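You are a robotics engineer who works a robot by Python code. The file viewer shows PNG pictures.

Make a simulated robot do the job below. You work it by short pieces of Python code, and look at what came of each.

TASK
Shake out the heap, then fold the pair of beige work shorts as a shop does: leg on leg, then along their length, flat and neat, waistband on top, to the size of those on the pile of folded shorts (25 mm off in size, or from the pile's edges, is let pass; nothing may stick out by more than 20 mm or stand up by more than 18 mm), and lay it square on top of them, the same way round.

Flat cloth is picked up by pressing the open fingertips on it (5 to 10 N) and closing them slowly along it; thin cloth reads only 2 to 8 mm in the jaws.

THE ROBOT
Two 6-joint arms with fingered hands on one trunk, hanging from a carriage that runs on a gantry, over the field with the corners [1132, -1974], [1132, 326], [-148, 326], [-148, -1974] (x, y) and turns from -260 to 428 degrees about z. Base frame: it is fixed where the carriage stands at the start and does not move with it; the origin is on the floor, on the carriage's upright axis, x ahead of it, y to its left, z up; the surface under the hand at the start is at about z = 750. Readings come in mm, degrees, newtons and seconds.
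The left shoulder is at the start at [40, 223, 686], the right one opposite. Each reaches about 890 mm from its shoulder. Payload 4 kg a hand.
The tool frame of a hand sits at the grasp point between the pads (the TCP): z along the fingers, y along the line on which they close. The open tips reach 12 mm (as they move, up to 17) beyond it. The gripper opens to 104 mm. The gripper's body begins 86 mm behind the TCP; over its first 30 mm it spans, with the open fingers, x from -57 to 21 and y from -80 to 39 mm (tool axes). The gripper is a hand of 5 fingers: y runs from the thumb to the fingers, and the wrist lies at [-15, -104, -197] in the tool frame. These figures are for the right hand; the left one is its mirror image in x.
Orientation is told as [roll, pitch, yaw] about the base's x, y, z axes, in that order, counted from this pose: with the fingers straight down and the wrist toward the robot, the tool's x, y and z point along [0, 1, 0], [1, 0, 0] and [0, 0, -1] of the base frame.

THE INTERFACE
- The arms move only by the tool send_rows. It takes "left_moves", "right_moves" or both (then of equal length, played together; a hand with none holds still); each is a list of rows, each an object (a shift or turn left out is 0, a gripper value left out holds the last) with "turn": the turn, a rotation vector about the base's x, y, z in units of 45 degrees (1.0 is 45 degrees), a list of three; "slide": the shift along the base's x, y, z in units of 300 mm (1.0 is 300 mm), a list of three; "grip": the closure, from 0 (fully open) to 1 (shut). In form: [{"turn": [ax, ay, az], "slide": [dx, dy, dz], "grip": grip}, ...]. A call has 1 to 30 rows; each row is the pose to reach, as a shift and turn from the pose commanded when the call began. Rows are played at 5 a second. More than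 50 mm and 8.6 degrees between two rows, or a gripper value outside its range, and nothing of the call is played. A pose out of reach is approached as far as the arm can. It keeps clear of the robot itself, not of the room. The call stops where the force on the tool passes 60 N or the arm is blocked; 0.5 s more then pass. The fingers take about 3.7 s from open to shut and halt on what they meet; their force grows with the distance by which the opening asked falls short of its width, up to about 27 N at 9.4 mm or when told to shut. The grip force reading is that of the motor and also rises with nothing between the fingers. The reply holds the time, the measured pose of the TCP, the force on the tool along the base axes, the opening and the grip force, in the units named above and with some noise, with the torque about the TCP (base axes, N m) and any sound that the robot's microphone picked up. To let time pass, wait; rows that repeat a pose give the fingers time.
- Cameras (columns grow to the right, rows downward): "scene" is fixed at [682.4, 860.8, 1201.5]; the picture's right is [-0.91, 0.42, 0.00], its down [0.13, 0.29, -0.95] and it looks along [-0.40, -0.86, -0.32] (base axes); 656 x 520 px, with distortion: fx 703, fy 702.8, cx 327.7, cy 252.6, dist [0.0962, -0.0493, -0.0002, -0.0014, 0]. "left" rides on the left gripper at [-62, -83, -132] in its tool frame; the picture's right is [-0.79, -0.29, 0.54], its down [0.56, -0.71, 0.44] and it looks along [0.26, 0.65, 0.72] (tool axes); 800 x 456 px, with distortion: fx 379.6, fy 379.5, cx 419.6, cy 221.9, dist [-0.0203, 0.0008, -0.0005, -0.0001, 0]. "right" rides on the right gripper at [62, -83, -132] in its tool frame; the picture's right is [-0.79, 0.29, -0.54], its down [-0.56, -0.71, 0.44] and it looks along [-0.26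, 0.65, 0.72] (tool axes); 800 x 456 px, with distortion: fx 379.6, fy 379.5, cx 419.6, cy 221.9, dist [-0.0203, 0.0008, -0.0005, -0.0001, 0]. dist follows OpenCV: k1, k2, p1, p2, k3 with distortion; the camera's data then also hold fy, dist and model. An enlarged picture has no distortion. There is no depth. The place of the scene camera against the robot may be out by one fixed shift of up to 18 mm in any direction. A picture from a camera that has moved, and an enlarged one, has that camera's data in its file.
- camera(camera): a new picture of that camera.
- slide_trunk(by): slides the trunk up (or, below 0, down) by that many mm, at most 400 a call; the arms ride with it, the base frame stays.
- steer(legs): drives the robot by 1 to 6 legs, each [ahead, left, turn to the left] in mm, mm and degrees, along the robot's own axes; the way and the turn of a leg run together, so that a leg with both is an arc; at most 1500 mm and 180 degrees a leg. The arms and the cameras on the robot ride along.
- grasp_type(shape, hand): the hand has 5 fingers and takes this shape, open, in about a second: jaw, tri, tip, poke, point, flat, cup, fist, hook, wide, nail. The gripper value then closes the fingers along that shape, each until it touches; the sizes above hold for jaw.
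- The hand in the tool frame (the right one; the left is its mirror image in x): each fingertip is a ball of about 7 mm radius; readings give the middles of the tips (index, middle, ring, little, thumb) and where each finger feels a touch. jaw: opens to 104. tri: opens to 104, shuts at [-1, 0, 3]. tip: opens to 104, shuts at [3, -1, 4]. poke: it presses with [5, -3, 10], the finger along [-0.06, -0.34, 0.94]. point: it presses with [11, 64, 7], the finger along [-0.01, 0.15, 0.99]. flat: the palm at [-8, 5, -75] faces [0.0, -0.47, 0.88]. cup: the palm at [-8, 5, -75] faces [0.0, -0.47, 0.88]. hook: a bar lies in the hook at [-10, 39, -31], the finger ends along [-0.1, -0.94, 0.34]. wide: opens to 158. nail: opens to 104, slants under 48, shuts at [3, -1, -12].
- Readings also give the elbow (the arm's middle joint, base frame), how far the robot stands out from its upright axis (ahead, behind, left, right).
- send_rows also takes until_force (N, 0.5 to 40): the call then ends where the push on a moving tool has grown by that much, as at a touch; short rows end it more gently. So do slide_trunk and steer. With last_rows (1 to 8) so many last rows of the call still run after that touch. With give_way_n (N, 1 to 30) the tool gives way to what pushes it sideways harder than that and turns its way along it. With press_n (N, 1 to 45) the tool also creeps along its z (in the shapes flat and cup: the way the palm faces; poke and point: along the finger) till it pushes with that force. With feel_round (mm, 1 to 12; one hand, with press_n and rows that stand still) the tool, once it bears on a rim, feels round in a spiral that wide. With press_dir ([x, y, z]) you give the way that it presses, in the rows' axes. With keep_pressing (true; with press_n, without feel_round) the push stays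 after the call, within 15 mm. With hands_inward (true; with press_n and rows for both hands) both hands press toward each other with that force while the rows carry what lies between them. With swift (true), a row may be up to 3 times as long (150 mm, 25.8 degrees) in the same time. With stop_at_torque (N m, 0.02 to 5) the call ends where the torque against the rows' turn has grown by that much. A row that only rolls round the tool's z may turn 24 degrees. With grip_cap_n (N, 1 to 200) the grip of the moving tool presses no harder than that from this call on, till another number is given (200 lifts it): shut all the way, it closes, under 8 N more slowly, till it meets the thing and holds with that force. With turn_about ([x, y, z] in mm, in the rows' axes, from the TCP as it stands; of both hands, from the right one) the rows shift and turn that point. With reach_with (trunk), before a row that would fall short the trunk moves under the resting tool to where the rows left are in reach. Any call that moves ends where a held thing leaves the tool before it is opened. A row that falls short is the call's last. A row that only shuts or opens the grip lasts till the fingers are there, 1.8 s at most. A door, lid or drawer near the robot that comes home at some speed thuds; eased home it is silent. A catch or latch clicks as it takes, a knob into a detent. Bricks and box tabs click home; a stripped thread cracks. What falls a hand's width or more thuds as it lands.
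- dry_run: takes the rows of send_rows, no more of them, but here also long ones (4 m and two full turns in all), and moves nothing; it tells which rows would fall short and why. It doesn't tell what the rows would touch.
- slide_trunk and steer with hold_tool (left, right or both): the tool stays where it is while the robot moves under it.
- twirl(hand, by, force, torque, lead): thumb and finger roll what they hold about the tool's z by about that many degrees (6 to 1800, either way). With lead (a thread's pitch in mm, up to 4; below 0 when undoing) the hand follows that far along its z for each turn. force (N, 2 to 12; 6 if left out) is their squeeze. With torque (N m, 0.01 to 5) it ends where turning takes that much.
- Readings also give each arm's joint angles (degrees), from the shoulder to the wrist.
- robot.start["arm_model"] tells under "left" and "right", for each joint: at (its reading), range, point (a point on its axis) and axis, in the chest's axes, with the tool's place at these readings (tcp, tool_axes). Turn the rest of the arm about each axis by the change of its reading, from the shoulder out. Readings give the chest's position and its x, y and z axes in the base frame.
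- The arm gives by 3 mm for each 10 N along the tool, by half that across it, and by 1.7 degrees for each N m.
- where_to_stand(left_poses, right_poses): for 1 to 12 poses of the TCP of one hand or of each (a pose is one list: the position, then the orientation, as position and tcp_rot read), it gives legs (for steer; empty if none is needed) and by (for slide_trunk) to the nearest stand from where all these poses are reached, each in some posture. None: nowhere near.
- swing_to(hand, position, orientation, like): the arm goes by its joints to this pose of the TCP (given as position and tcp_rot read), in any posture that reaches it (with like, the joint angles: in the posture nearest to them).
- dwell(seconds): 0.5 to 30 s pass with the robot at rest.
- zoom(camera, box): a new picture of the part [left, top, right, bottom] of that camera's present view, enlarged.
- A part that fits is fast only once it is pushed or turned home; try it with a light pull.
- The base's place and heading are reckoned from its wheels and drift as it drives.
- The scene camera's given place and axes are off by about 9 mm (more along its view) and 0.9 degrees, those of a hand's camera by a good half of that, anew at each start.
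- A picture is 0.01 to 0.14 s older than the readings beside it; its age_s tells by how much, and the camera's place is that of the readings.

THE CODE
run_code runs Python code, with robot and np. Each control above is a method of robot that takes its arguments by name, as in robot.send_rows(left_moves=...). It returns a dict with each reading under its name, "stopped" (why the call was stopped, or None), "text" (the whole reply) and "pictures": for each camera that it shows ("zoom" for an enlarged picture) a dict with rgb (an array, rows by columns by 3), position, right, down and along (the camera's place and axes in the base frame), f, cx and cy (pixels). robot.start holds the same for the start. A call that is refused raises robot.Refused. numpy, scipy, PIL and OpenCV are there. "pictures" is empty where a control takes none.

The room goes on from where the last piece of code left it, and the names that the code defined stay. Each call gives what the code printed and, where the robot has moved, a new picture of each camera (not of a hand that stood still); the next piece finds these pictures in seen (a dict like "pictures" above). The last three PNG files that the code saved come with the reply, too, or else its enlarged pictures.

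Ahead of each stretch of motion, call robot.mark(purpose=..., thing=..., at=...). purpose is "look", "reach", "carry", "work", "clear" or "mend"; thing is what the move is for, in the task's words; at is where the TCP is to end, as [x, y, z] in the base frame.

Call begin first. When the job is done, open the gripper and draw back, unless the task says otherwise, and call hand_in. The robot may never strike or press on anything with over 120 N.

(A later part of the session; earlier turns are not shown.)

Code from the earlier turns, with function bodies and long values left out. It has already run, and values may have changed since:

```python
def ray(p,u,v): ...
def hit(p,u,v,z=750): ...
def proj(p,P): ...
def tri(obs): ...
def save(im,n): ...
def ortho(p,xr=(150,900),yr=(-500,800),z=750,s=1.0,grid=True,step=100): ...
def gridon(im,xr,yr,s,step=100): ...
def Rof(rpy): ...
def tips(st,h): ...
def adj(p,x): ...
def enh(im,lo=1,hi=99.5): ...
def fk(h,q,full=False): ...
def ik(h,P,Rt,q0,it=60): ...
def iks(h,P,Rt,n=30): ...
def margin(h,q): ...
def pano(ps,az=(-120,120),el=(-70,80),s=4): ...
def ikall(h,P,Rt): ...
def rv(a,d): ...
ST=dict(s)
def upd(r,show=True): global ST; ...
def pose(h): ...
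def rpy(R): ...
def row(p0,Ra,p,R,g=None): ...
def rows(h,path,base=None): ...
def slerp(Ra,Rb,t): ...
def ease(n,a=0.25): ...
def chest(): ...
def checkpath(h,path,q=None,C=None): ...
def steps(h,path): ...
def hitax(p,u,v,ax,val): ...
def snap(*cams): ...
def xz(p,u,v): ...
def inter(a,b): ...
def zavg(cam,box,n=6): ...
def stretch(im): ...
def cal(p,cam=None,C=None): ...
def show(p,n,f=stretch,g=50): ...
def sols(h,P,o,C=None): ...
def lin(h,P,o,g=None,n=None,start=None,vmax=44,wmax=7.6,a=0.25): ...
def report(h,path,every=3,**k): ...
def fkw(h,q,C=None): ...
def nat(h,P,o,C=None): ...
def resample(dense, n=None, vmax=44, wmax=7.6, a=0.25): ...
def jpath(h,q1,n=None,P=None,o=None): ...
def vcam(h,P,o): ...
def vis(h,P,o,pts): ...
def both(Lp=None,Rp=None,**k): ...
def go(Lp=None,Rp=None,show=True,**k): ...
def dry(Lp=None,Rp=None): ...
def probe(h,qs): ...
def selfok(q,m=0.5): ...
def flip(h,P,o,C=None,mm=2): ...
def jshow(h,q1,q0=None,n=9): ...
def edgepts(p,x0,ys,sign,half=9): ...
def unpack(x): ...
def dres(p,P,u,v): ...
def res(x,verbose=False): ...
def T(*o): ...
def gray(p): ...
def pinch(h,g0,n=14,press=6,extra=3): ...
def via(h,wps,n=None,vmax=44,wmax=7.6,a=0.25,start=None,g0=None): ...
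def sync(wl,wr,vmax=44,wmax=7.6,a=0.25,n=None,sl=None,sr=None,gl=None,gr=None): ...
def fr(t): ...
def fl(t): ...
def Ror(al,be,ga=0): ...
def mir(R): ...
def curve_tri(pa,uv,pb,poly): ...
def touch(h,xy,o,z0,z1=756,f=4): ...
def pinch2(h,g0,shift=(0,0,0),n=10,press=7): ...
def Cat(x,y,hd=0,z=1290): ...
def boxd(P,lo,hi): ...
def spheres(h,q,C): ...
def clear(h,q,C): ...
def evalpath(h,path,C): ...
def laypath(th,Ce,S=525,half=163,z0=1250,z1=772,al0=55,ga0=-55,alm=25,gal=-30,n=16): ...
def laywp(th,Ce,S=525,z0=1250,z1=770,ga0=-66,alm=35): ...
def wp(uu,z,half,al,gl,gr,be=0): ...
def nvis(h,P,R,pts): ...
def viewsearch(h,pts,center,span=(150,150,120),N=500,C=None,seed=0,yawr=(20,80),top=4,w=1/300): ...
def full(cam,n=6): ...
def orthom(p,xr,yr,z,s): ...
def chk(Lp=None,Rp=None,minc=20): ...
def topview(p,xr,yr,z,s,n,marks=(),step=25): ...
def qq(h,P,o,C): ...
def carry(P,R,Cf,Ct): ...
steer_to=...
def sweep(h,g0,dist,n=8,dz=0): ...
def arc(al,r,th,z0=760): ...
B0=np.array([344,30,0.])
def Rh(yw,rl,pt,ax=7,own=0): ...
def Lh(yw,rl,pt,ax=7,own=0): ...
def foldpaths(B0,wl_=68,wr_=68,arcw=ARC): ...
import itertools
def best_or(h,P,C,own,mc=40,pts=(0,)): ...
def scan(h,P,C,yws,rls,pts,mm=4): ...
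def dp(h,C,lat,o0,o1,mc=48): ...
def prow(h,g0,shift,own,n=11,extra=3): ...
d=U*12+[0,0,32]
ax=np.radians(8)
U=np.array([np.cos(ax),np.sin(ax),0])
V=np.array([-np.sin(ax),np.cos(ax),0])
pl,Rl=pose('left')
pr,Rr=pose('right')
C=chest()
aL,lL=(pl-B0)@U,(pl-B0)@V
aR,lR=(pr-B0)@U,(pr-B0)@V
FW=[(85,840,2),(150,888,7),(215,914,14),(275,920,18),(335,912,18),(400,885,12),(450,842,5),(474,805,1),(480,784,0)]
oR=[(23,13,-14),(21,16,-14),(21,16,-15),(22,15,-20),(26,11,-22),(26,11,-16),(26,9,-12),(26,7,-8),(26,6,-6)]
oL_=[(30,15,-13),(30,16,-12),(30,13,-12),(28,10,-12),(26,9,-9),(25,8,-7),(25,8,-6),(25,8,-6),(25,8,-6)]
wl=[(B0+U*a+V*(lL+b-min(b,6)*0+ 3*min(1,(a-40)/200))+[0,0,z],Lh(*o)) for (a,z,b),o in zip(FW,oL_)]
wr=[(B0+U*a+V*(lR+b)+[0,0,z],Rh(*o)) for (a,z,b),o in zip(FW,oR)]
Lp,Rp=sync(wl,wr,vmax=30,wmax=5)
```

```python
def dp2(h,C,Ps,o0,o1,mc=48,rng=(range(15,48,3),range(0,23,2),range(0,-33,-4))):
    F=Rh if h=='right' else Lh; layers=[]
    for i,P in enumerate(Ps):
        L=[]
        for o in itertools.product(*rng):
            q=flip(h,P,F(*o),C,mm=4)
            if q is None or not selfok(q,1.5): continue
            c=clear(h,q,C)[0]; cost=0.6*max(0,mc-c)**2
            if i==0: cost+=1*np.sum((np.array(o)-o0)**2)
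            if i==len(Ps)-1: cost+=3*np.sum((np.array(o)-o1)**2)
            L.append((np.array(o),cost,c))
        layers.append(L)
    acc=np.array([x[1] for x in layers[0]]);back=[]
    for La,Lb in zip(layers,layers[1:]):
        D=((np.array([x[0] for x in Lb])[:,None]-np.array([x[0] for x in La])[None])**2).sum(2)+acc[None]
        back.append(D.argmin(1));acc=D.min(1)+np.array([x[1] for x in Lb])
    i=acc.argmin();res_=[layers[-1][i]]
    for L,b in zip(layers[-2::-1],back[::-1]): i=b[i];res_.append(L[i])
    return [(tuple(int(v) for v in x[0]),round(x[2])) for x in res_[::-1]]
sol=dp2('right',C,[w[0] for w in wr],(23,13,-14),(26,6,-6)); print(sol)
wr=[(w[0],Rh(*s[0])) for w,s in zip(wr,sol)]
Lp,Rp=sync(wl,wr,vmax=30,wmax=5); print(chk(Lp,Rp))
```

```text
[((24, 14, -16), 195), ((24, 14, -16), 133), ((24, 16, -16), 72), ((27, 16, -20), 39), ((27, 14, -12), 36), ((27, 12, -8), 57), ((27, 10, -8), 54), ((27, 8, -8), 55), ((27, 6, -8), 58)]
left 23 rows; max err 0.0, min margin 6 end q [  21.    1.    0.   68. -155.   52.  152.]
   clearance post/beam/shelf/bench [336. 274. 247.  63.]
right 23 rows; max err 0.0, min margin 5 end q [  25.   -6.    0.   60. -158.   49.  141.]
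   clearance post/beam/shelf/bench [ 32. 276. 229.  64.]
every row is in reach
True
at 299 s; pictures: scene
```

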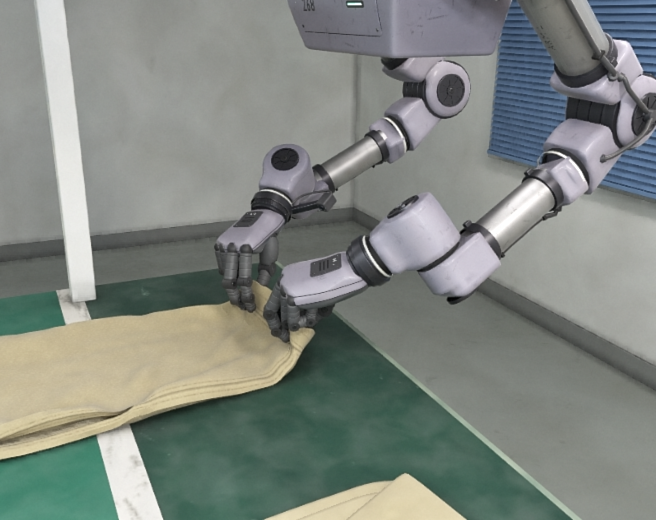

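```python
k=[i for i,w in enumerate(Rp) if (w[0]-B0)@U>205][0]+1; print(k,Rp[k-1][0])
LpF,RpF,kF=Lp,Rp,k
robot.mark(purpose='work',thing='waistband of the beige shorts, folded over the legs',at=Rp[-1][0].round(0).tolist())
go(Lp[:k],Rp[:k])
```

```text
10 [573.9  13.7 915.6]
t 301.3 stopped: None
  left [556.8, 133.3, 915.8] [-6.6, -10.6, -23.4] F [-0.7, -0.4, -0.8] open 7.0 gf 27.0 q [ -17.    8.    0.  134. -151.   73.  163.]
  right [573.4, 14.2, 915.1] [9.1, -15.0, 32.4] F [-0.1, 0.5, -0.4] open 4.0 gf 27.5 q [ -19.  -10.    0.  130. -153.   72.  147.]
  base [215.1, 24.0, 2.9] chest [214.7, 24.5, 1290.0]
  > left joints allow a turn about the tool's z of: [80.0, -10.0]
  > right joints allow a turn about the tool's z of: [0.0, -80.0]
at 301 s; pictures: scene, right, left
```

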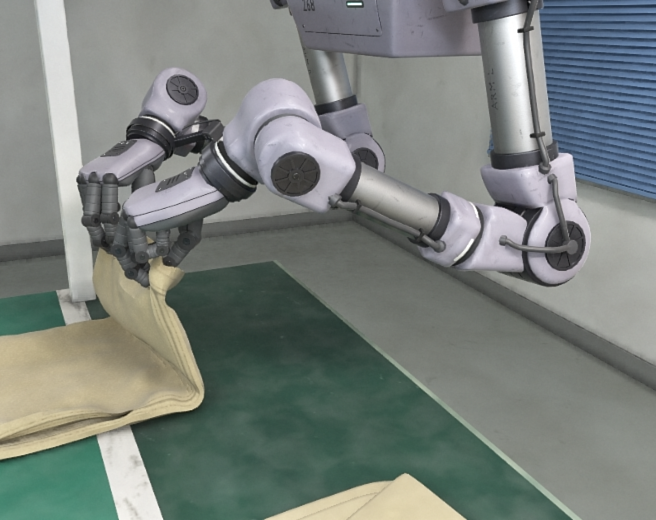

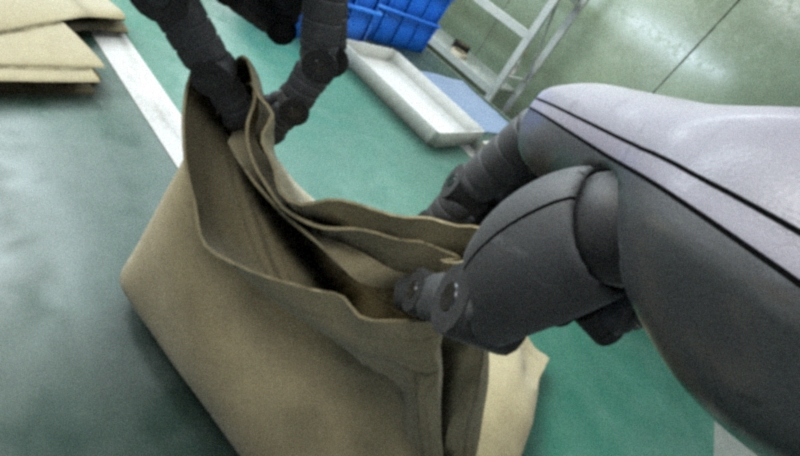

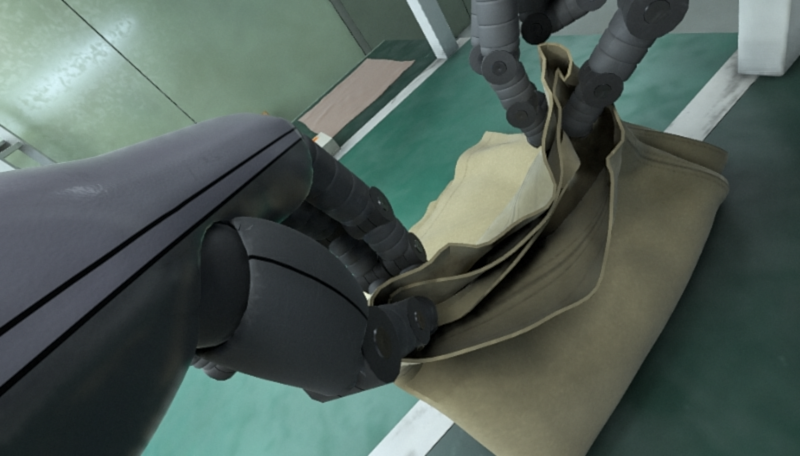

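```python
Lp,Rp=LpF[kF:],RpF[kF:]
pl,Rl=pose('left');pr,Rr=pose('right')
Lp=[((pl*0.6+Lp[0][0]*0.4),slerp(Rl,Lp[0][1],0.4))]+Lp; Rp=[((pr*0.6+Rp[0][0]*0.4),slerp(Rr,Rp[0][1],0.4))]+Rp
if chk(Lp,Rp): go(Lp,Rp)
```

```text
left 14 rows; max err 0.0, min margin 6 end q [  21.    1.    0.   68. -155.   52.  152.]
   clearance post/beam/shelf/bench [348. 274. 248.  63.]
right 14 rows; max err 0.0, min margin 5 end q [  25.   -6.    0.   60. -158.   49.  141.]
   clearance post/beam/shelf/bench [ 32. 276. 230.  64.]
every row is in reach
t 305.9 stopped: None
  left [811.9, 153.4, 784.6] [-5.1, -5.5, -18.0] F [-0.6, -0.2, 0.7] open 6.8 gf 27.4 q [  21.    1.    0.   68. -156.   52.  152.]
  right [828.8, 34.7, 784.9] [2.6, -7.5, 34.2] F [-0.3, 0.8, 0.5] open 3.8 gf 27.0 q [  25.   -6.    0.   60. -157.   49.  141.]
  base [215.1, 24.0, 2.9] chest [215.0, 24.6, 1290.0]
  > left joints allow a turn about the tool's z of: [70.0, 0.0]
  > right joints allow a turn about the tool's z of: [0.0, -50.0]
at 306 s; pictures: scene, right, left
```

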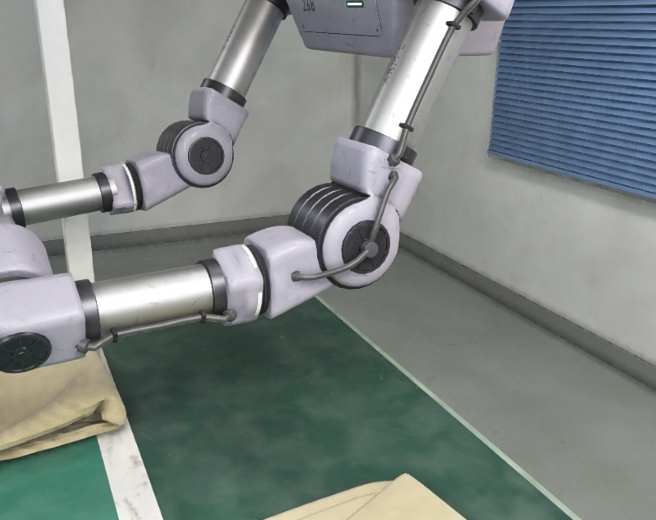

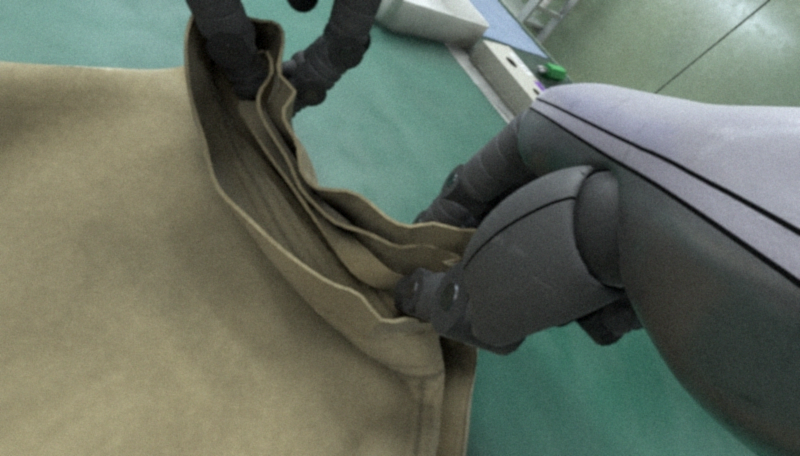

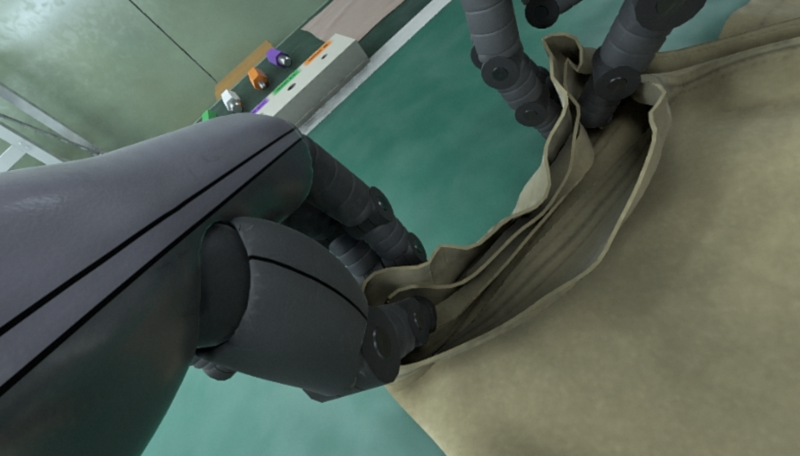

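```python
ZS14=zavg('scene',[0,350,160,470],8); show(ZS14,'a.png')
topview(ZS14,(560,740),(0,200),765,4,'b.png',step=10)
```

```text
at 307 s; pictures: a.png, b.png
```

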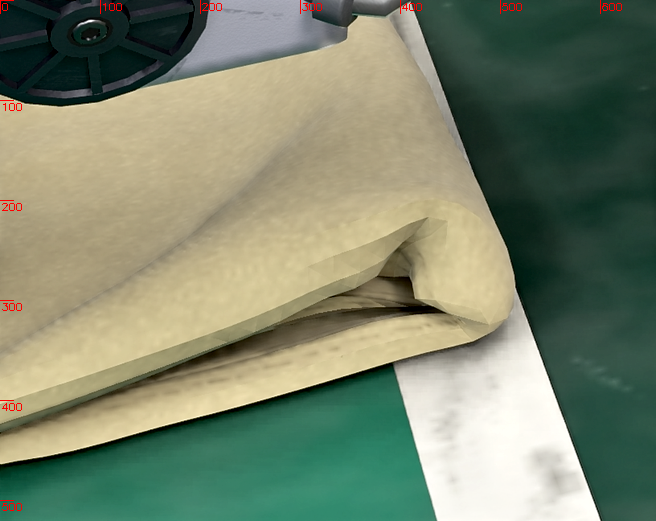

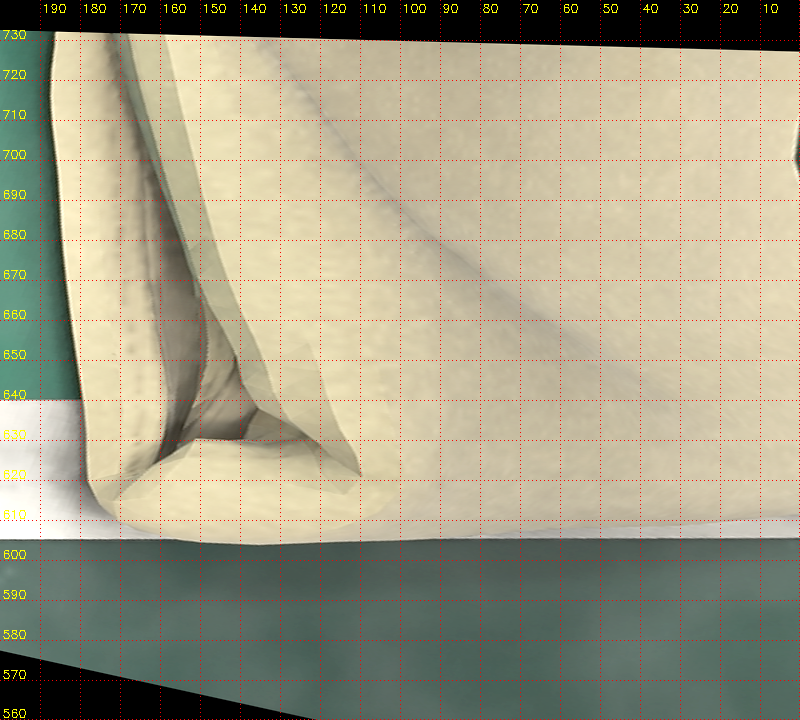

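```python
pl,Rl=pose('left');pr,Rr=pose('right')
tl=pl+U*24+[0,0,-6]; tr=pr+U*34+V*1+[0,0,-7]
Lp=[(pl+(tl-pl)*t,Rl) for t in(0.12,0.35,0.62,0.86,1)];Rp=[(pr+(tr-pr)*t,Rr) for t in(0.12,0.35,0.62,0.86,1)]
if chk(Lp,Rp):
    robot.mark(purpose='work',thing='waistband of the beige shorts, folded over the legs',at=tr.round(0).tolist())
    go(Lp,Rp)
    ZS15=zavg('scene',[0,350,160,470],8); show(ZS15,'a.png')
    topview(ZS15,(560,740),(0,200),765,3,'b.png',step=10)
```

```text
left 5 rows; max err 0.0, min margin 8 end q [  26.    1.    0.   60. -155.   49.  150.]
   clearance post/beam/shelf/bench [364. 295. 247.  57.]
right 5 rows; max err 0.0, min margin 7 end q [  33.   -6.    0.   45. -154.   42.  137.]
   clearance post/beam/shelf/bench [ 56. 266. 229.  58.]
every row is in reach
t 308.1 stopped: None
  left [835.6, 156.6, 778.4] [-5.1, -5.5, -18.0] F [-0.4, 0.0, 0.6] open 6.8 gf 26.9 q [  26.    1.    0.   60. -155.   48.  150.]
  right [862.0, 40.1, 778.1] [2.3, -7.6, 34.3] F [-1.3, 0.7, 0.1] open 3.8 gf 27.5 q [  33.   -6.    0.   46. -154.   42.  137.]
  base [215.1, 24.0, 2.9] chest [214.9, 24.5, 1290.0]
  > left joints allow a turn about the tool's z of: [50.0, -10.0]
  > right joints allow a turn about the tool's z of: [10.0, -30.0]
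at 309 s; pictures: scene, right, left, a.png, b.png
```

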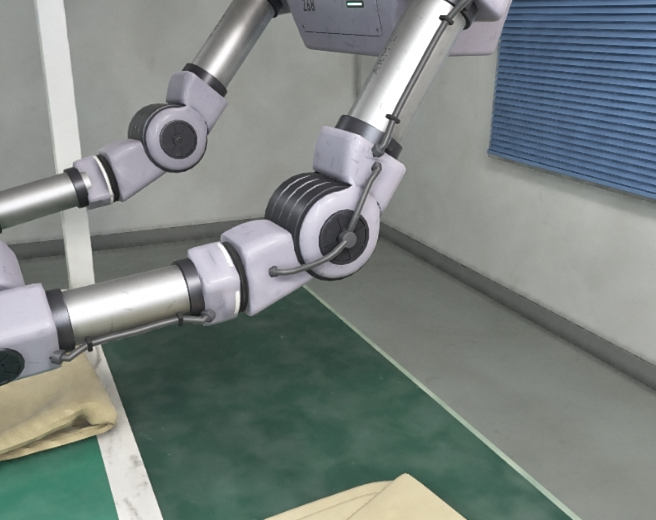

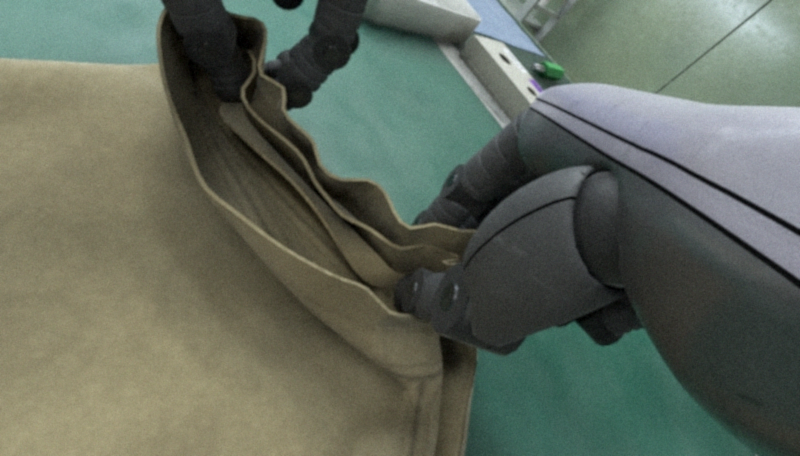

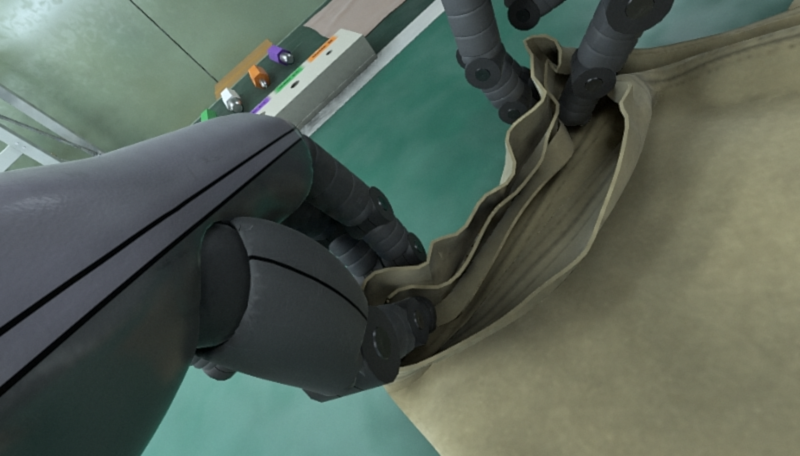

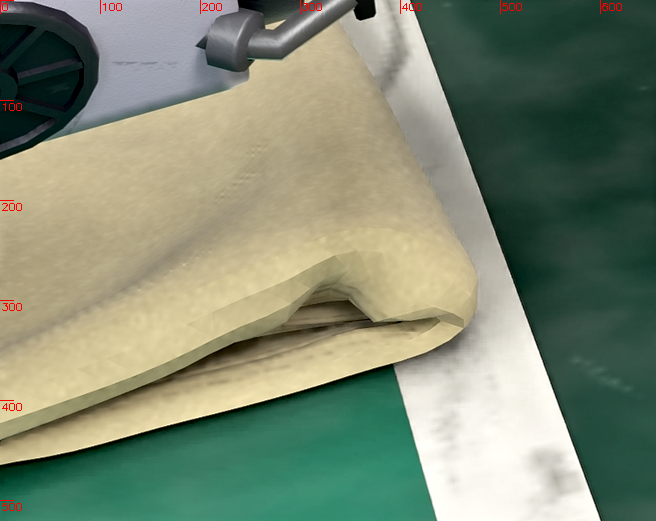

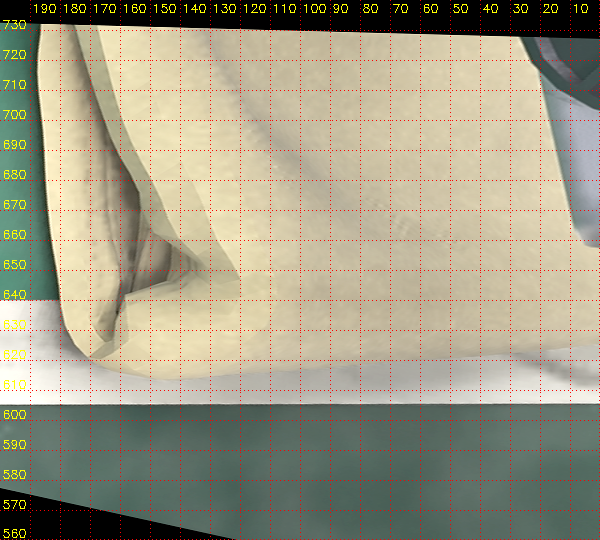

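```python
pl,Rl=pose('left');pr,Rr=pose('right')
def rel_path(p,R,R2,dirv,thumb0=-4):
    out=[]
    th=p+R[:,1]*thumb0+R[:,2]*2
    for s,g,dz,u in((0,0.94,0,0),(0,0.88,0,0.1),(1,0.82,-1,0.2),(5,0.78,-2,0.35),(13,0.76,-3,0.5),(22,0.76,-4,0.65),(31,0.76,-4,0.8),(39,0.76,-1,0.9),(44,0.76,10,1),(46,0.76,28,1)):
        Rk=slerp(R,R2,u); ty=-(7.5+ (1-g)*104/2) if g<0.9 else -8
        out.append((th+dirv*s+[0,0,dz]-Rk[:,1]*ty-Rk[:,2]*2,Rk,g))
    return out
Lp=rel_path(pl,Rl,Lh(25,8,-10),U); Rp=rel_path(pr,Rr,Rh(25,5,-16),U)
print(Lp[-3][0],Rp[-3][0],Rp[-1][0])
if chk(Lp,Rp):
    robot.mark(purpose='clear',thing='waistband of the beige shorts',at=Rp[-1][0].round(0).tolist())
    go(Lp,Rp)
```

```text
[889.1 157.1 780. ] [913.4  53.9 781.3] [920.2  54.8 810.5]
left 10 rows; max err 0.0, min margin 9 end q [  36.    0.    0.   46. -152.   43.  145.]
   clearance post/beam/shelf/bench [371. 279. 247.  57.]
right 10 rows; max err 0.0, min margin 10 end q [  42.   -8.    0.   32. -150.   29.  132.]
   clearance post/beam/shelf/bench [ 51. 246. 229.  59.]
every row is in reach
t 311.1 stopped: None
  left [895.4, 158.0, 808.1] [-3.9, -9.0, -18.2] F [-0.3, 0.0, -0.2] open 20.9 gf 0.0 q [  36.    0.    0.   46. -152.   42.  146.]
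  right [920.0, 55.1, 809.3] [-1.8, -14.2, 33.1] F [0.1, 0.3, 0.0] open 24.1 gf 0.1 q [  42.   -8.    0.   31. -150.   29.  132.]
  base [215.1, 24.0, 2.9] chest [214.9, 24.6, 1290.0]
  > left joints allow a turn about the tool's z of: [30.0, -10.0]
  > right joints allow a turn about the tool's z of: [10.0, -10.0]
at 311 s; pictures: scene, right, left
```

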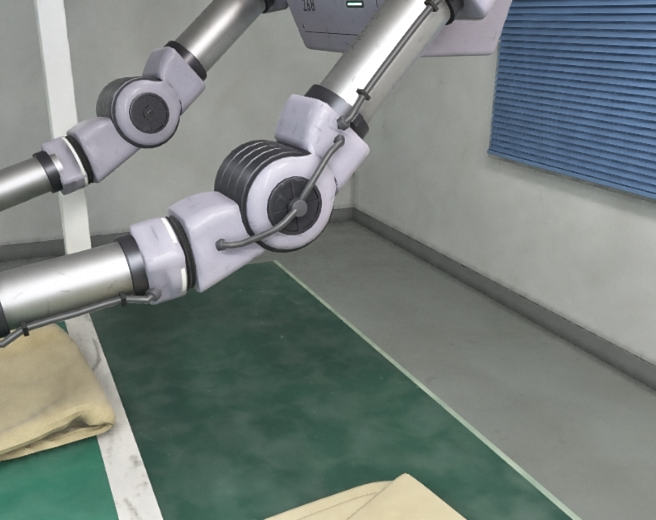

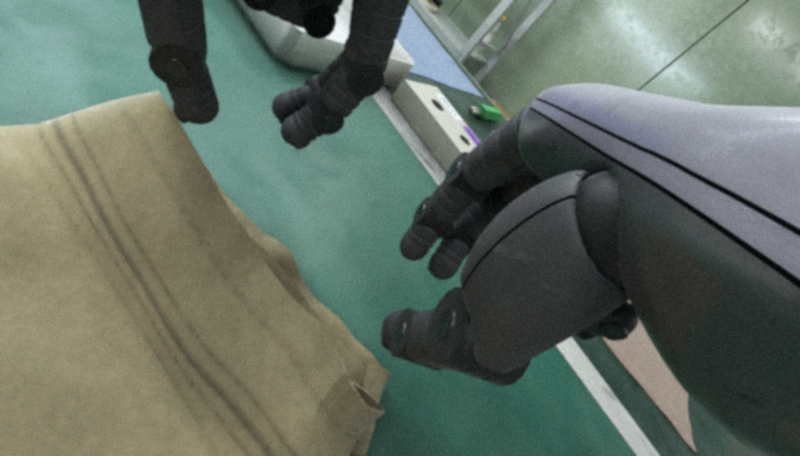

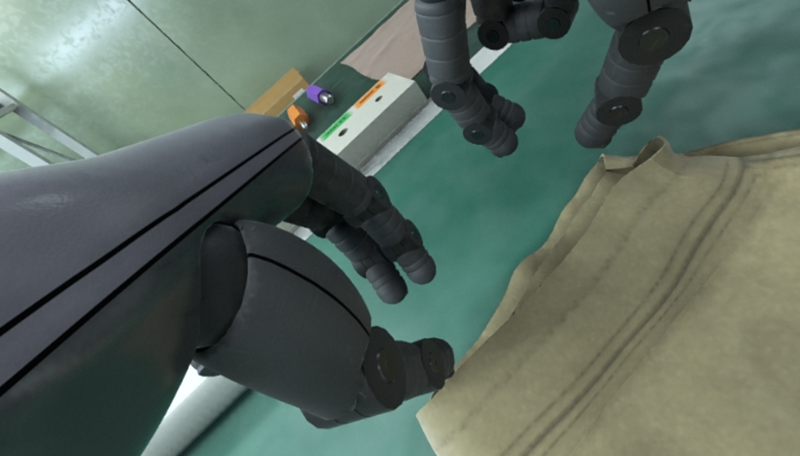

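```python
PL16=full('left'); PR16=full('right'); ZS16=zavg('scene',[0,300,170,470],8)
print(T((PL16,416,416),(PR16,159,92)),T((PL16,602,155),(PR16,390,372)),T((PL16,662,137),(PR16,378,412)))
topview(ZS16,(560,740),(-200,200),765,2,'a.png',step=20); show(ZS16,'b.png')
ax=np.radians(6); U6=np.array([np.cos(ax),np.sin(ax),0])
def pickpose(h,F0,yw,rl,own,opening=54):
    F=Rh if h=='right' else Lh; R=F(yw,rl,0,ax=6,own=own)
    d=R[:,1]*[1,1,0]; d/=np.linalg.norm(d)
    return np.array([F0[0],F0[1],768.])+d*(22 if own>-10 else 38),R
res_=[]
for hd in(-45,-35,-25,-15):
  for cx,cy in itertools.product((120,180,240),(120,180,240,300)):
    C=Cat(cx,cy,hd); bestr=None
    for yw in range(30,-35,-5):
      for rl in(0,6,12):
        cs=[]
        for own in(-7,-20):
            q=flip('right',*pickpose('right',(632,-78),yw,rl,own),C,mm=4); cs.append(-99 if q is None else clear('right',q,C)[0])
        if min(cs)>38 and bestr is None: bestr=(yw,rl,round(min(cs)))
    bestl=None
    for yw in range(20,90,5):
      for rl in(0,6,12):
        if bestl is None and all(flip('left',*pickpose('left',(613,148),yw,rl,own),C,mm=4) is not None for own in(-7,-20)): bestl=(yw,rl)
    if bestr and bestl: print(hd,cx,cy,bestr,bestl)
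```

```text
([877.0, 188.0, 784.0], [0.4, 0.4]) ([923.0, 30.0, 763.0], [0.2, 0.2]) ([890.0, 23.0, 783.0], [0.2, 0.2])
-45 180 240 (0, 12, 41) (45, 12)
-45 180 300 (15, 0, 51) (20, 0)
-45 240 300 (15, 0, 46) (30, 0)
-35 120 240 (15, 0, 41) (50, 12)
-35 120 300 (10, 0, 58) (20, 0)
-35 180 240 (10, 0, 44) (55, 0)
-35 180 300 (15, 0, 41) (50, 12)
-35 240 240 (10, 0, 43) (55, 6)
-35 240 300 (15, 0, 38) (50, 12)
-25 120 180 (5, 0, 40) (40, 12)
-25 120 240 (10, 0, 38) (40, 12)
-25 120 300 (15, 0, 39) (45, 12)
-25 180 180 (5, 0, 40) (45, 6)
-25 180 240 (5, 0, 42) (40, 12)
-25 180 300 (10, 0, 40) (50, 12)
-25 240 120 (-10, 12, 39) (45, 12)
-25 240 180 (5, 0, 40) (45, 6)
-25 240 240 (5, 0, 41) (45, 12)
-25 240 300 (5, 0, 44) (55, 12)
-15 120 180 (0, 0, 38) (30, 12)
-15 120 240 (0, 0, 42) (40, 12)
-15 120 300 (5, 0, 42) (55, 12)
-15 180 240 (0, 0, 39) (45, 12)
-15 180 300 (0, 0, 44) (85, 12)
-15 240 240 (-5, 0, 44) (55, 12)
at 311 s; pictures: a.png, b.png
```

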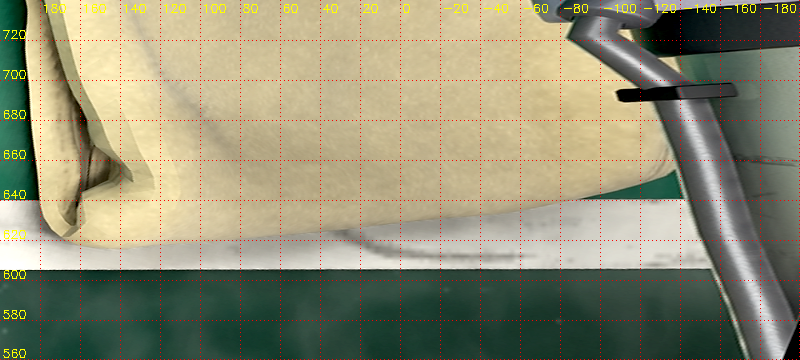

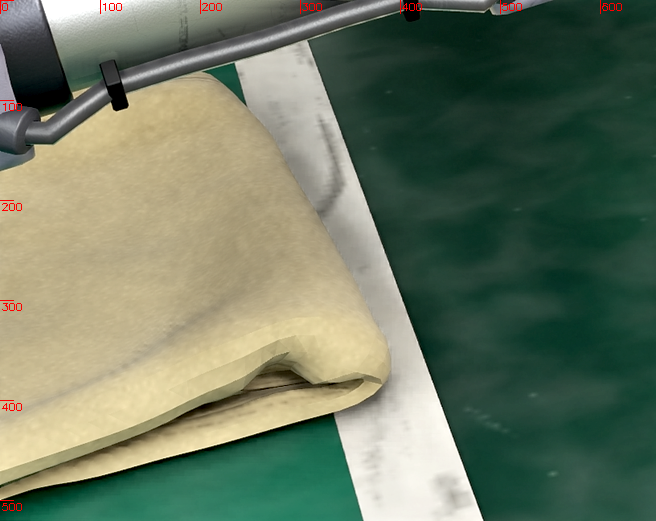

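```python
ZL17=zavg('left',[500,100,800,280],8); ZR17=zavg('right',[240,280,460,456],8)
show(ZL17,'a.png'); show(ZR17,'b.png')
a=orthom(PL16,(760,960),(-60,220),770,2.5) if False else None
topview(PL16,(760,960),(-60,220),765,2.6,'c.png',step=20)
```

```text
at 311 s; pictures: a.png, b.png, c.png
```

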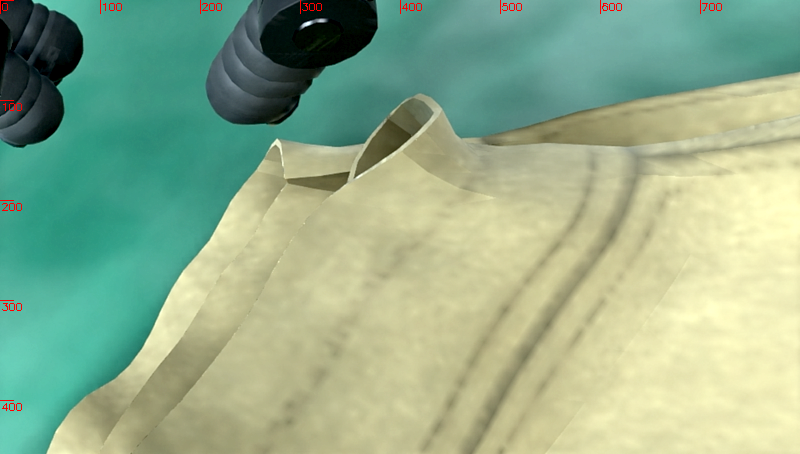

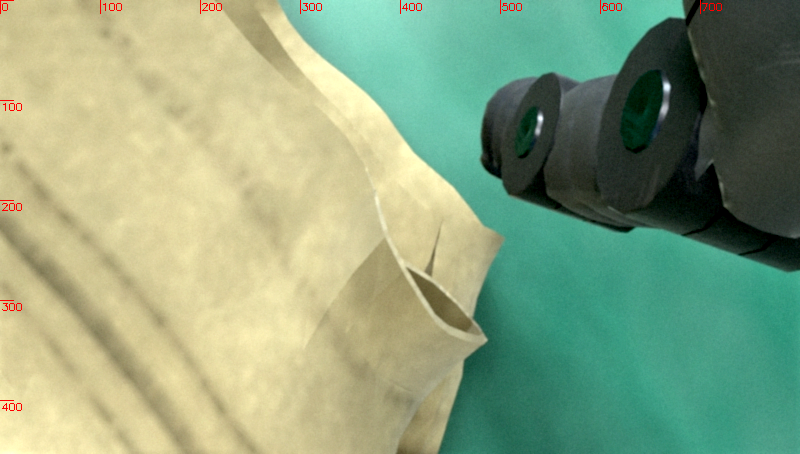

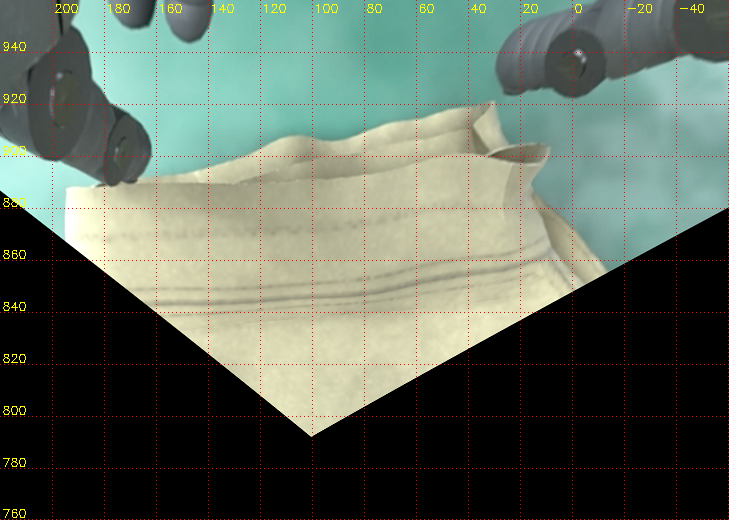

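```python
pts=np.array([(640,-110,765),(700,-105,765),(760,-70,770),(825,-80,760),(860,-10,765),(920,30,763)])
C=chest()
for P,o in(((800,120,930),Lh(40,8,-5)),((760,90,940),Lh(45,5,0)),((720,70,930),Lh(50,5,0)),((700,40,930),Lh(60,5,0)),((680,80,950),Lh(55,0,0)),((740,40,930),Lh(65,0,0))):
    print(P,vis('left',P,o,pts),qq('left',P,o,C))
pts2=np.array([(612,160,765),(625,0,765),(640,-110,765),(700,-105,765),(825,-80,760)])
for P,o in(((520,-60,900),Rh(30,10,-10)),((480,-100,880),Rh(25,5,-15)),((500,-130,870),Rh(15,0,-25)),((450,-60,880),Rh(20,10,-25))):
    print(P,vis('right',P,o,pts2),qq('right',P,o,C))
```

```text
(800, 120, 930) [(950, 187, 'X'), (813, 174, 'X'), (695, 190, 'ok'), (616, 172, 'ok'), (543, 221, 'ok'), (471, 237, 'ok')] ([28, -1, 85, -155, 81, 149], 353)
(760, 90, 940) [(792, 190, 'ok'), (692, 181, 'ok'), (600, 199, 'ok'), (537, 183, 'ok'), (476, 231, 'ok'), (414, 250, 'ok')] ([26, -6, 92, -159, 90, 147], 322)
(720, 70, 930) [(696, 184, 'ok'), (611, 182, 'ok'), (530, 204, 'ok'), (477, 192, 'ok'), (421, 242, 'ok'), (365, 264, 'ok')] ([20, -9, 98, -160, 93, 142], 292)
(700, 40, 930) [(623, 200, 'ok'), (548, 206, 'ok'), (477, 236, 'ok'), (427, 230, 'ok'), (378, 287, 'ok'), (325, 316, 'X')] None
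(680, 80, 950) [(637, 159, 'ok'), (567, 166, 'ok'), (499, 195, 'ok'), (454, 191, 'ok'), (409, 241, 'ok'), (362, 268, 'ok')] ([15, -10, 110, -162, 100, 137], 279)
(740, 40, 930) [(677, 170, 'ok'), (594, 188, 'ok'), (520, 229, 'ok'), (462, 230, 'ok'), (419, 296, 'ok'), (366, 334, 'X')] ([25, -13, 90, -161, 93, 127], 260)
(520, -60, 900) [(298, 145, 'ok'), (388, 273, 'ok'), (467, 376, 'X'), (501, 342, 'X'), (539, 284, 'X')] ([-24, 14, 136, -145, 70, 158], 62)
(480, -100, 880) [(277, 94, 'ok'), (370, 216, 'ok'), (445, 306, 'X'), (470, 281, 'X'), (496, 239, 'X')] ([-41, 26, 140, -151, 46, 166], 114)
(500, -130, 870) [(148, 54, 'ok'), (278, 193, 'ok'), (370, 284, 'ok'), (390, 259, 'ok'), (409, 219, 'ok')] None
(450, -60, 880) [(283, 160, 'ok'), (387, 267, 'ok'), (469, 346, 'X'), (483, 319, 'X'), (493, 275, 'X')] ([-55, 3, 133, -130, 29, 124], 161)
at 311 s; pictures: none, as the robot has not moved
```

```python
wr=[((850,48,862),Rh(28,8,-12),0.7),((747,35,887),Rh(27,12,-8),0.6),((682,32,912),Rh(27,14,-12),0.55),((623,24,920),Rh(27,16,-20),0.5),((560,8,914),Rh(24,16,-16),0.47),((500,-20,895),Rh(22,13,-16),0.47),((465,-55,882),Rh(20,10,-20),0.47)]
wl=[((875,165,860),Lh(27,8,-8),0.7),((840,168,900),Lh(30,8,-6),0.6),((815,165,920),Lh(33,8,-5),0.55),((795,152,930),Lh(37,8,-4),0.5),((772,130,934),Lh(42,7,-2),0.47),((750,105,935),Lh(46,6,0),0.47),((738,92,935),Lh(48,6,0),0.47)]
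Lp,Rp=sync(wl,wr,vmax=40,wmax=6,gl=0.76,gr=0.76)
if chk(Lp,Rp):
    robot.mark(purpose='reach',thing='fold edge of the folded beige shorts',at=[465,-55,882])
    go(Lp,Rp)
    PL18=full('left'); PR18=full('right'); ZL18=zavg('left',[400,120,800,340],8)
    topview(PL18,(590,940),(-150,120),765,2.2,'a.png',step=20); show(ZL18,'b.png')
```

```text
left 16 rows; max err 0.0, min margin 8 end q [  23.   -5.    0.   95. -156.   92.  145.]
   clearance post/beam/shelf/bench [322. 234. 247.  95.]
right 16 rows; max err 0.0, min margin 5 end q [ -48.    6.    0.  137. -145.   40.  144.]
   clearance post/beam/shelf/bench [ 32. 256. 229. 100.]
every row is in reach
t 315.1 stopped: None
  left [738.9, 92.2, 935.4] [-5.9, 0.3, -40.9] F [-0.3, 0.7, 0.9] open 54.0 gf 0.0 q [  23.   -5.    0.   95. -157.   93.  145.]
  right [465.3, -54.7, 882.8] [3.0, -18.8, 28.1] F [-0.2, 0.5, 0.2] open 54.7 gf 0.0 q [ -48.    6.    0.  137. -145.   40.  145.]
  base [215.1, 24.1, 2.9] chest [215.1, 24.7, 1290.0]
  > left joints allow a turn about the tool's z of: [70.0, -10.0]
  > right joints allow a turn about the tool's z of: [20.0, -100.0]
at 315 s; pictures: scene, right, left, a.png, b.png
```

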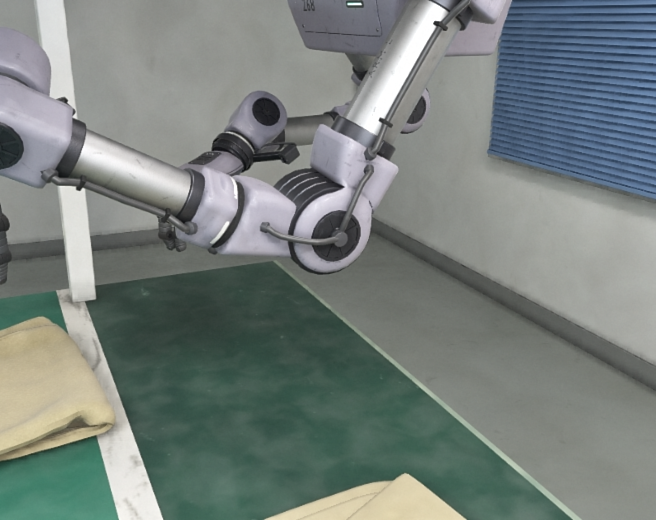

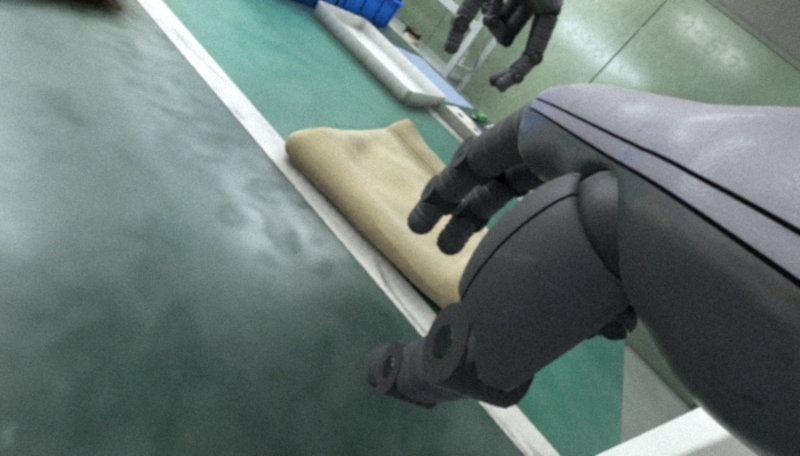

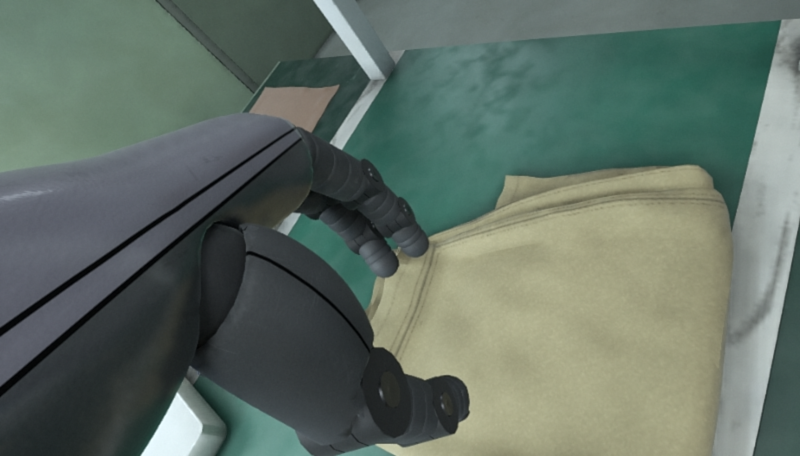

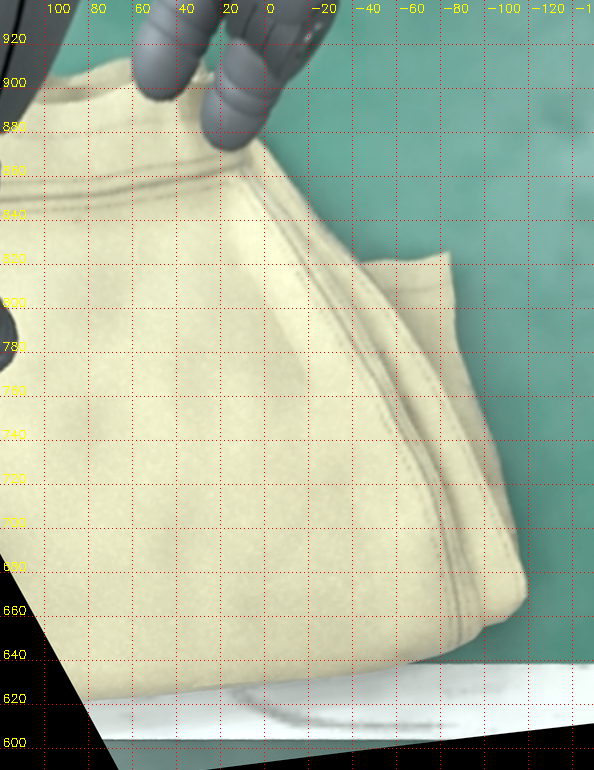

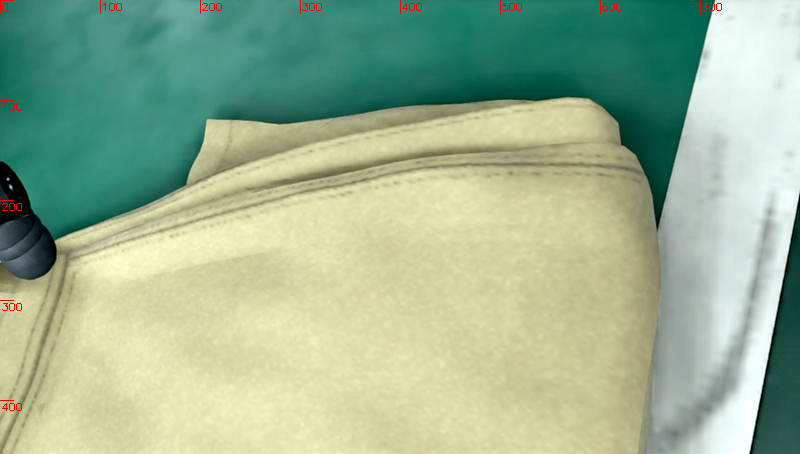

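```python
ZS18=zavg('scene',[0,290,130,380],8); show(ZS18,'a.png')
def fpose(h,Fxy,yw,rl,own,half,z=768,axd=5):
    F=Rh if h=='right' else Lh; R=F(yw,rl,0,ax=axd,own=own); d=R[:,1]*[1,1,0]; d/=np.linalg.norm(d)
    return np.array([Fxy[0],Fxy[1],z])-d*half,R
for hd in(-50,-42,-35,-28):
  for cx,cy in itertools.product((160,200,240),(180,220,260,300)):
    C=Cat(cx,cy,hd); bestr=None
    for yw in range(20,-35,-5):
        cs=[]
        for Fx,own,half in((712,-2,36),(680,-6,36),(678,-20,11)):
            q=flip('right',*fpose('right',(Fx,-90),yw,0,own,half),C,mm=4); cs.append(-99 if q is None or q[4]>0 else clear('right',q,C)[0])
        if min(cs)>36: bestr=(yw,round(min(cs))); break
    bestl=None
    for yw in range(30,90,5):
      for rl in(0,6):
        qs=[flip('left',*fpose('left',(662,125),yw,rl,own,half),C,mm=4) for own,half in((-7,34),(-20,11))]
        if bestl is None and all(q is not None and q[4]<0 for q in qs): bestl=(yw,rl)
    if bestr and bestl: print(hd,cx,cy,bestr,bestl)
```

```text
-50 200 300 (0, 39) (70, 0)
-42 160 300 (-5, 43) (60, 0)
-28 240 300 (-10, 39) (55, 6)
at 315 s; pictures: a.png
```

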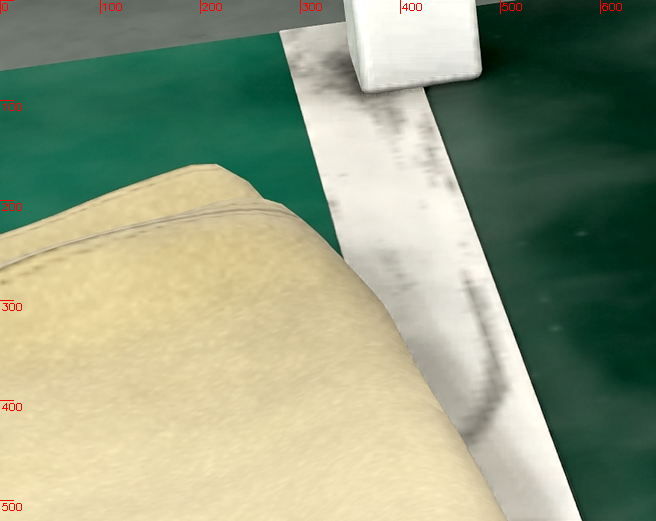

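```python
print(T((ZS18,215,165),(ZL18,590,99)),T((ZS18,283,204),(ZL18,625,146)),T((ZS18,250,182),(ZL18,618,122)))
for uv in[(500,102),(400,124),(300,147)]: print('inner',curve_tri(ZL18,uv,ZS18,[(0,234),(100,198),(190,166)]))
for uv in[(560,163),(480,165),(400,170)]: print('top seam',curve_tri(ZL18,uv,ZS18,[(0,268),(100,233),(200,212),(280,210)]))
C=chest(); Cn=Cat(160,300,-42)
pl,Rl=pose('left');pr,Rr=pose('right')
print('ride along:',carry(pl,Rl,C,Cn)[0],rpy(carry(pl,Rl,C,Cn)[1]),carry(pr,Rr,C,Cn)[0],rpy(carry(pr,Rr,C,Cn)[1]))
ql=np.array(ST['left_joint angles']);qr=np.array(ST['right_joint angles'])
for t in np.linspace(0,1,6):
    Ct=Cat(215-55*t,25+275*t,3-45*t)
    print(round(t,1),np.round(clear('left',ql,Ct)),np.round(clear('right',qr,Ct)),carry(pl,Rl,C,Ct)[0].round(0))
```

```text
([668.0, -98.0, 793.0], [1.0, 1.0]) ([654.0, -86.0, 785.0], [0.3, 0.3]) ([659.0, -93.0, 789.0], [2.0, 2.0])
inner ([695.0, -94.0, 792.0], 0.0)
inner ([724.0, -76.0, 794.0], 2.3)
inner ([735.0, -38.0, 817.0], 16.1)
top seam ([670.0, -70.0, 792.0], 0.0)
top seam ([694.0, -63.0, 795.0], 0.0)
top seam ([721.0, -56.0, 792.0], 0.1)
ride along: [577.9 -22.9 935.3] [ -5.9   0.3 -85.9] [280.6  66.8 882.8] [  3.  -18.8 -16.9]
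0.0 [322. 233. 247. 169.] [154. 276. 229. 166.] [739.  92. 935.]
0.2 [288. 233. 229. 169.] [183. 319. 265. 166.] [732.  64. 935.]
0.4 [249. 233. 213. 169.] [218. 362. 304. 166.] [712.  37. 935.]
0.6 [207. 233. 199. 169.] [262. 406. 344. 166.] [679.  12. 935.]
0.8 [168. 222. 188. 169.] [314. 449. 384. 166.] [634.  -9. 935.]
1.0 [145. 211. 180. 169.] [372. 491. 423. 166.] [578. -23. 935.]
at 315 s; pictures: none, as the robot has not moved
```

```python
out=[]
for hd in(-45,-40,-35,-30,-25,-20):
  for cx,cy in itertools.product((150,180,210,240),(180,210,240,270,300,320)):
    C=Cat(cx,cy,hd); bestr=None
    for yw in range(15,-16,-5):
        cs=[]
        for Fxy,own,half,z in(((718,-71),-2,36,805),((718,-71),-2,36,772),((678,-76),-6,36,768),((678,-76),-20,11,768)):
            q=flip('right',*fpose('right',Fxy,yw,0,own,half,z,8),C,mm=4); cs.append(-99 if q is None or q[4]>0 else clear('right',q,C)[0])
        if min(cs)>38: bestr=(yw,round(min(cs))); break
    if not bestr: continue
    bestl=None
    for yw in range(30,75,5):
      for rl in(0,6):
        qs=[flip('left',*fpose('left',Fxy,yw,rl,own,half,z,8),C,mm=4) for Fxy,own,half,z in(((680,135),-2,36,805),((680,135),-2,36,772),((640,130),-7,36,768),((640,130),-20,11,768))]
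        if bestl is None and all(q is not None and q[4]<0 for q in qs): bestl=(yw,rl)
    if bestl: print(hd,cx,cy,bestr,bestl)
```

```text
-40 240 320 (-5, 43) (65, 6)
-35 150 320 (-5, 41) (60, 6)
-35 180 320 (-5, 40) (60, 6)
-35 210 320 (-5, 40) (60, 6)
-35 240 300 (-5, 39) (60, 6)
-35 240 320 (-5, 39) (65, 6)
-30 210 320 (-10, 47) (65, 6)
-30 240 320 (-10, 47) (65, 6)
-25 150 320 (-10, 45) (60, 6)
-25 180 320 (-10, 44) (65, 6)
-25 210 300 (-10, 43) (65, 6)
-25 210 320 (-10, 44) (65, 6)
-25 240 300 (-10, 42) (65, 6)
-25 240 320 (-10, 43) (70, 6)
-20 150 300 (-10, 41) (60, 6)
-20 150 320 (-10, 42) (65, 6)
-20 180 300 (-10, 40) (65, 6)
-20 180 320 (-10, 41) (65, 6)
-20 210 300 (-10, 39) (65, 6)
-20 210 320 (-10, 40) (70, 6)
-20 240 300 (-10, 38) (70, 6)
at 315 s; pictures: none, as the robot has not moved
```

```python
C=chest(); Cn=Cat(210,318,-35)
for t in np.linspace(0,1,5):
    Ct=Cat(215-5*t,25+293*t,3-38*t); print(np.round(clear('left',ql,Ct)),np.round(clear('right',qr,Ct)))
robot.mark(purpose='reach',thing='fold edge of the folded beige shorts',at=carry(pr,Rr,C,Cn)[0].round(0).tolist())
steer_to(210,318,-35)
```

```text
[322. 233. 247. 169.] [154. 276. 229. 166.]
[305. 233. 220. 169.] [191. 311. 259. 166.]
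[281. 233. 197. 169.] [235. 348. 291. 166.]
[254. 207. 177. 169.] [286. 384. 324. 166.]
[229. 184. 162. 169.] [345. 419. 356. 166.]
leg [-87.3 285.8] -38.02664001181097
t 317.4 stopped: None
  left [665.6, 48.5, 935.7] [-6.0, 0.3, -78.8] F [0.2, 0.9, 0.6] open 54.0 gf 0.0 q [  23.   -5.    0.   95. -157.   93.  146.]
  right [359.7, 100.5, 882.6] [3.0, -18.7, -9.8] F [0.1, 0.2, 0.1] open 54.7 gf 0.0 q [ -48.    6.    0.  137. -145.   40.  145.]
  base [209.6, 317.2, -34.9] chest [211.2, 316.8, 1290.0]
at 317 s; pictures: scene, right, left
```

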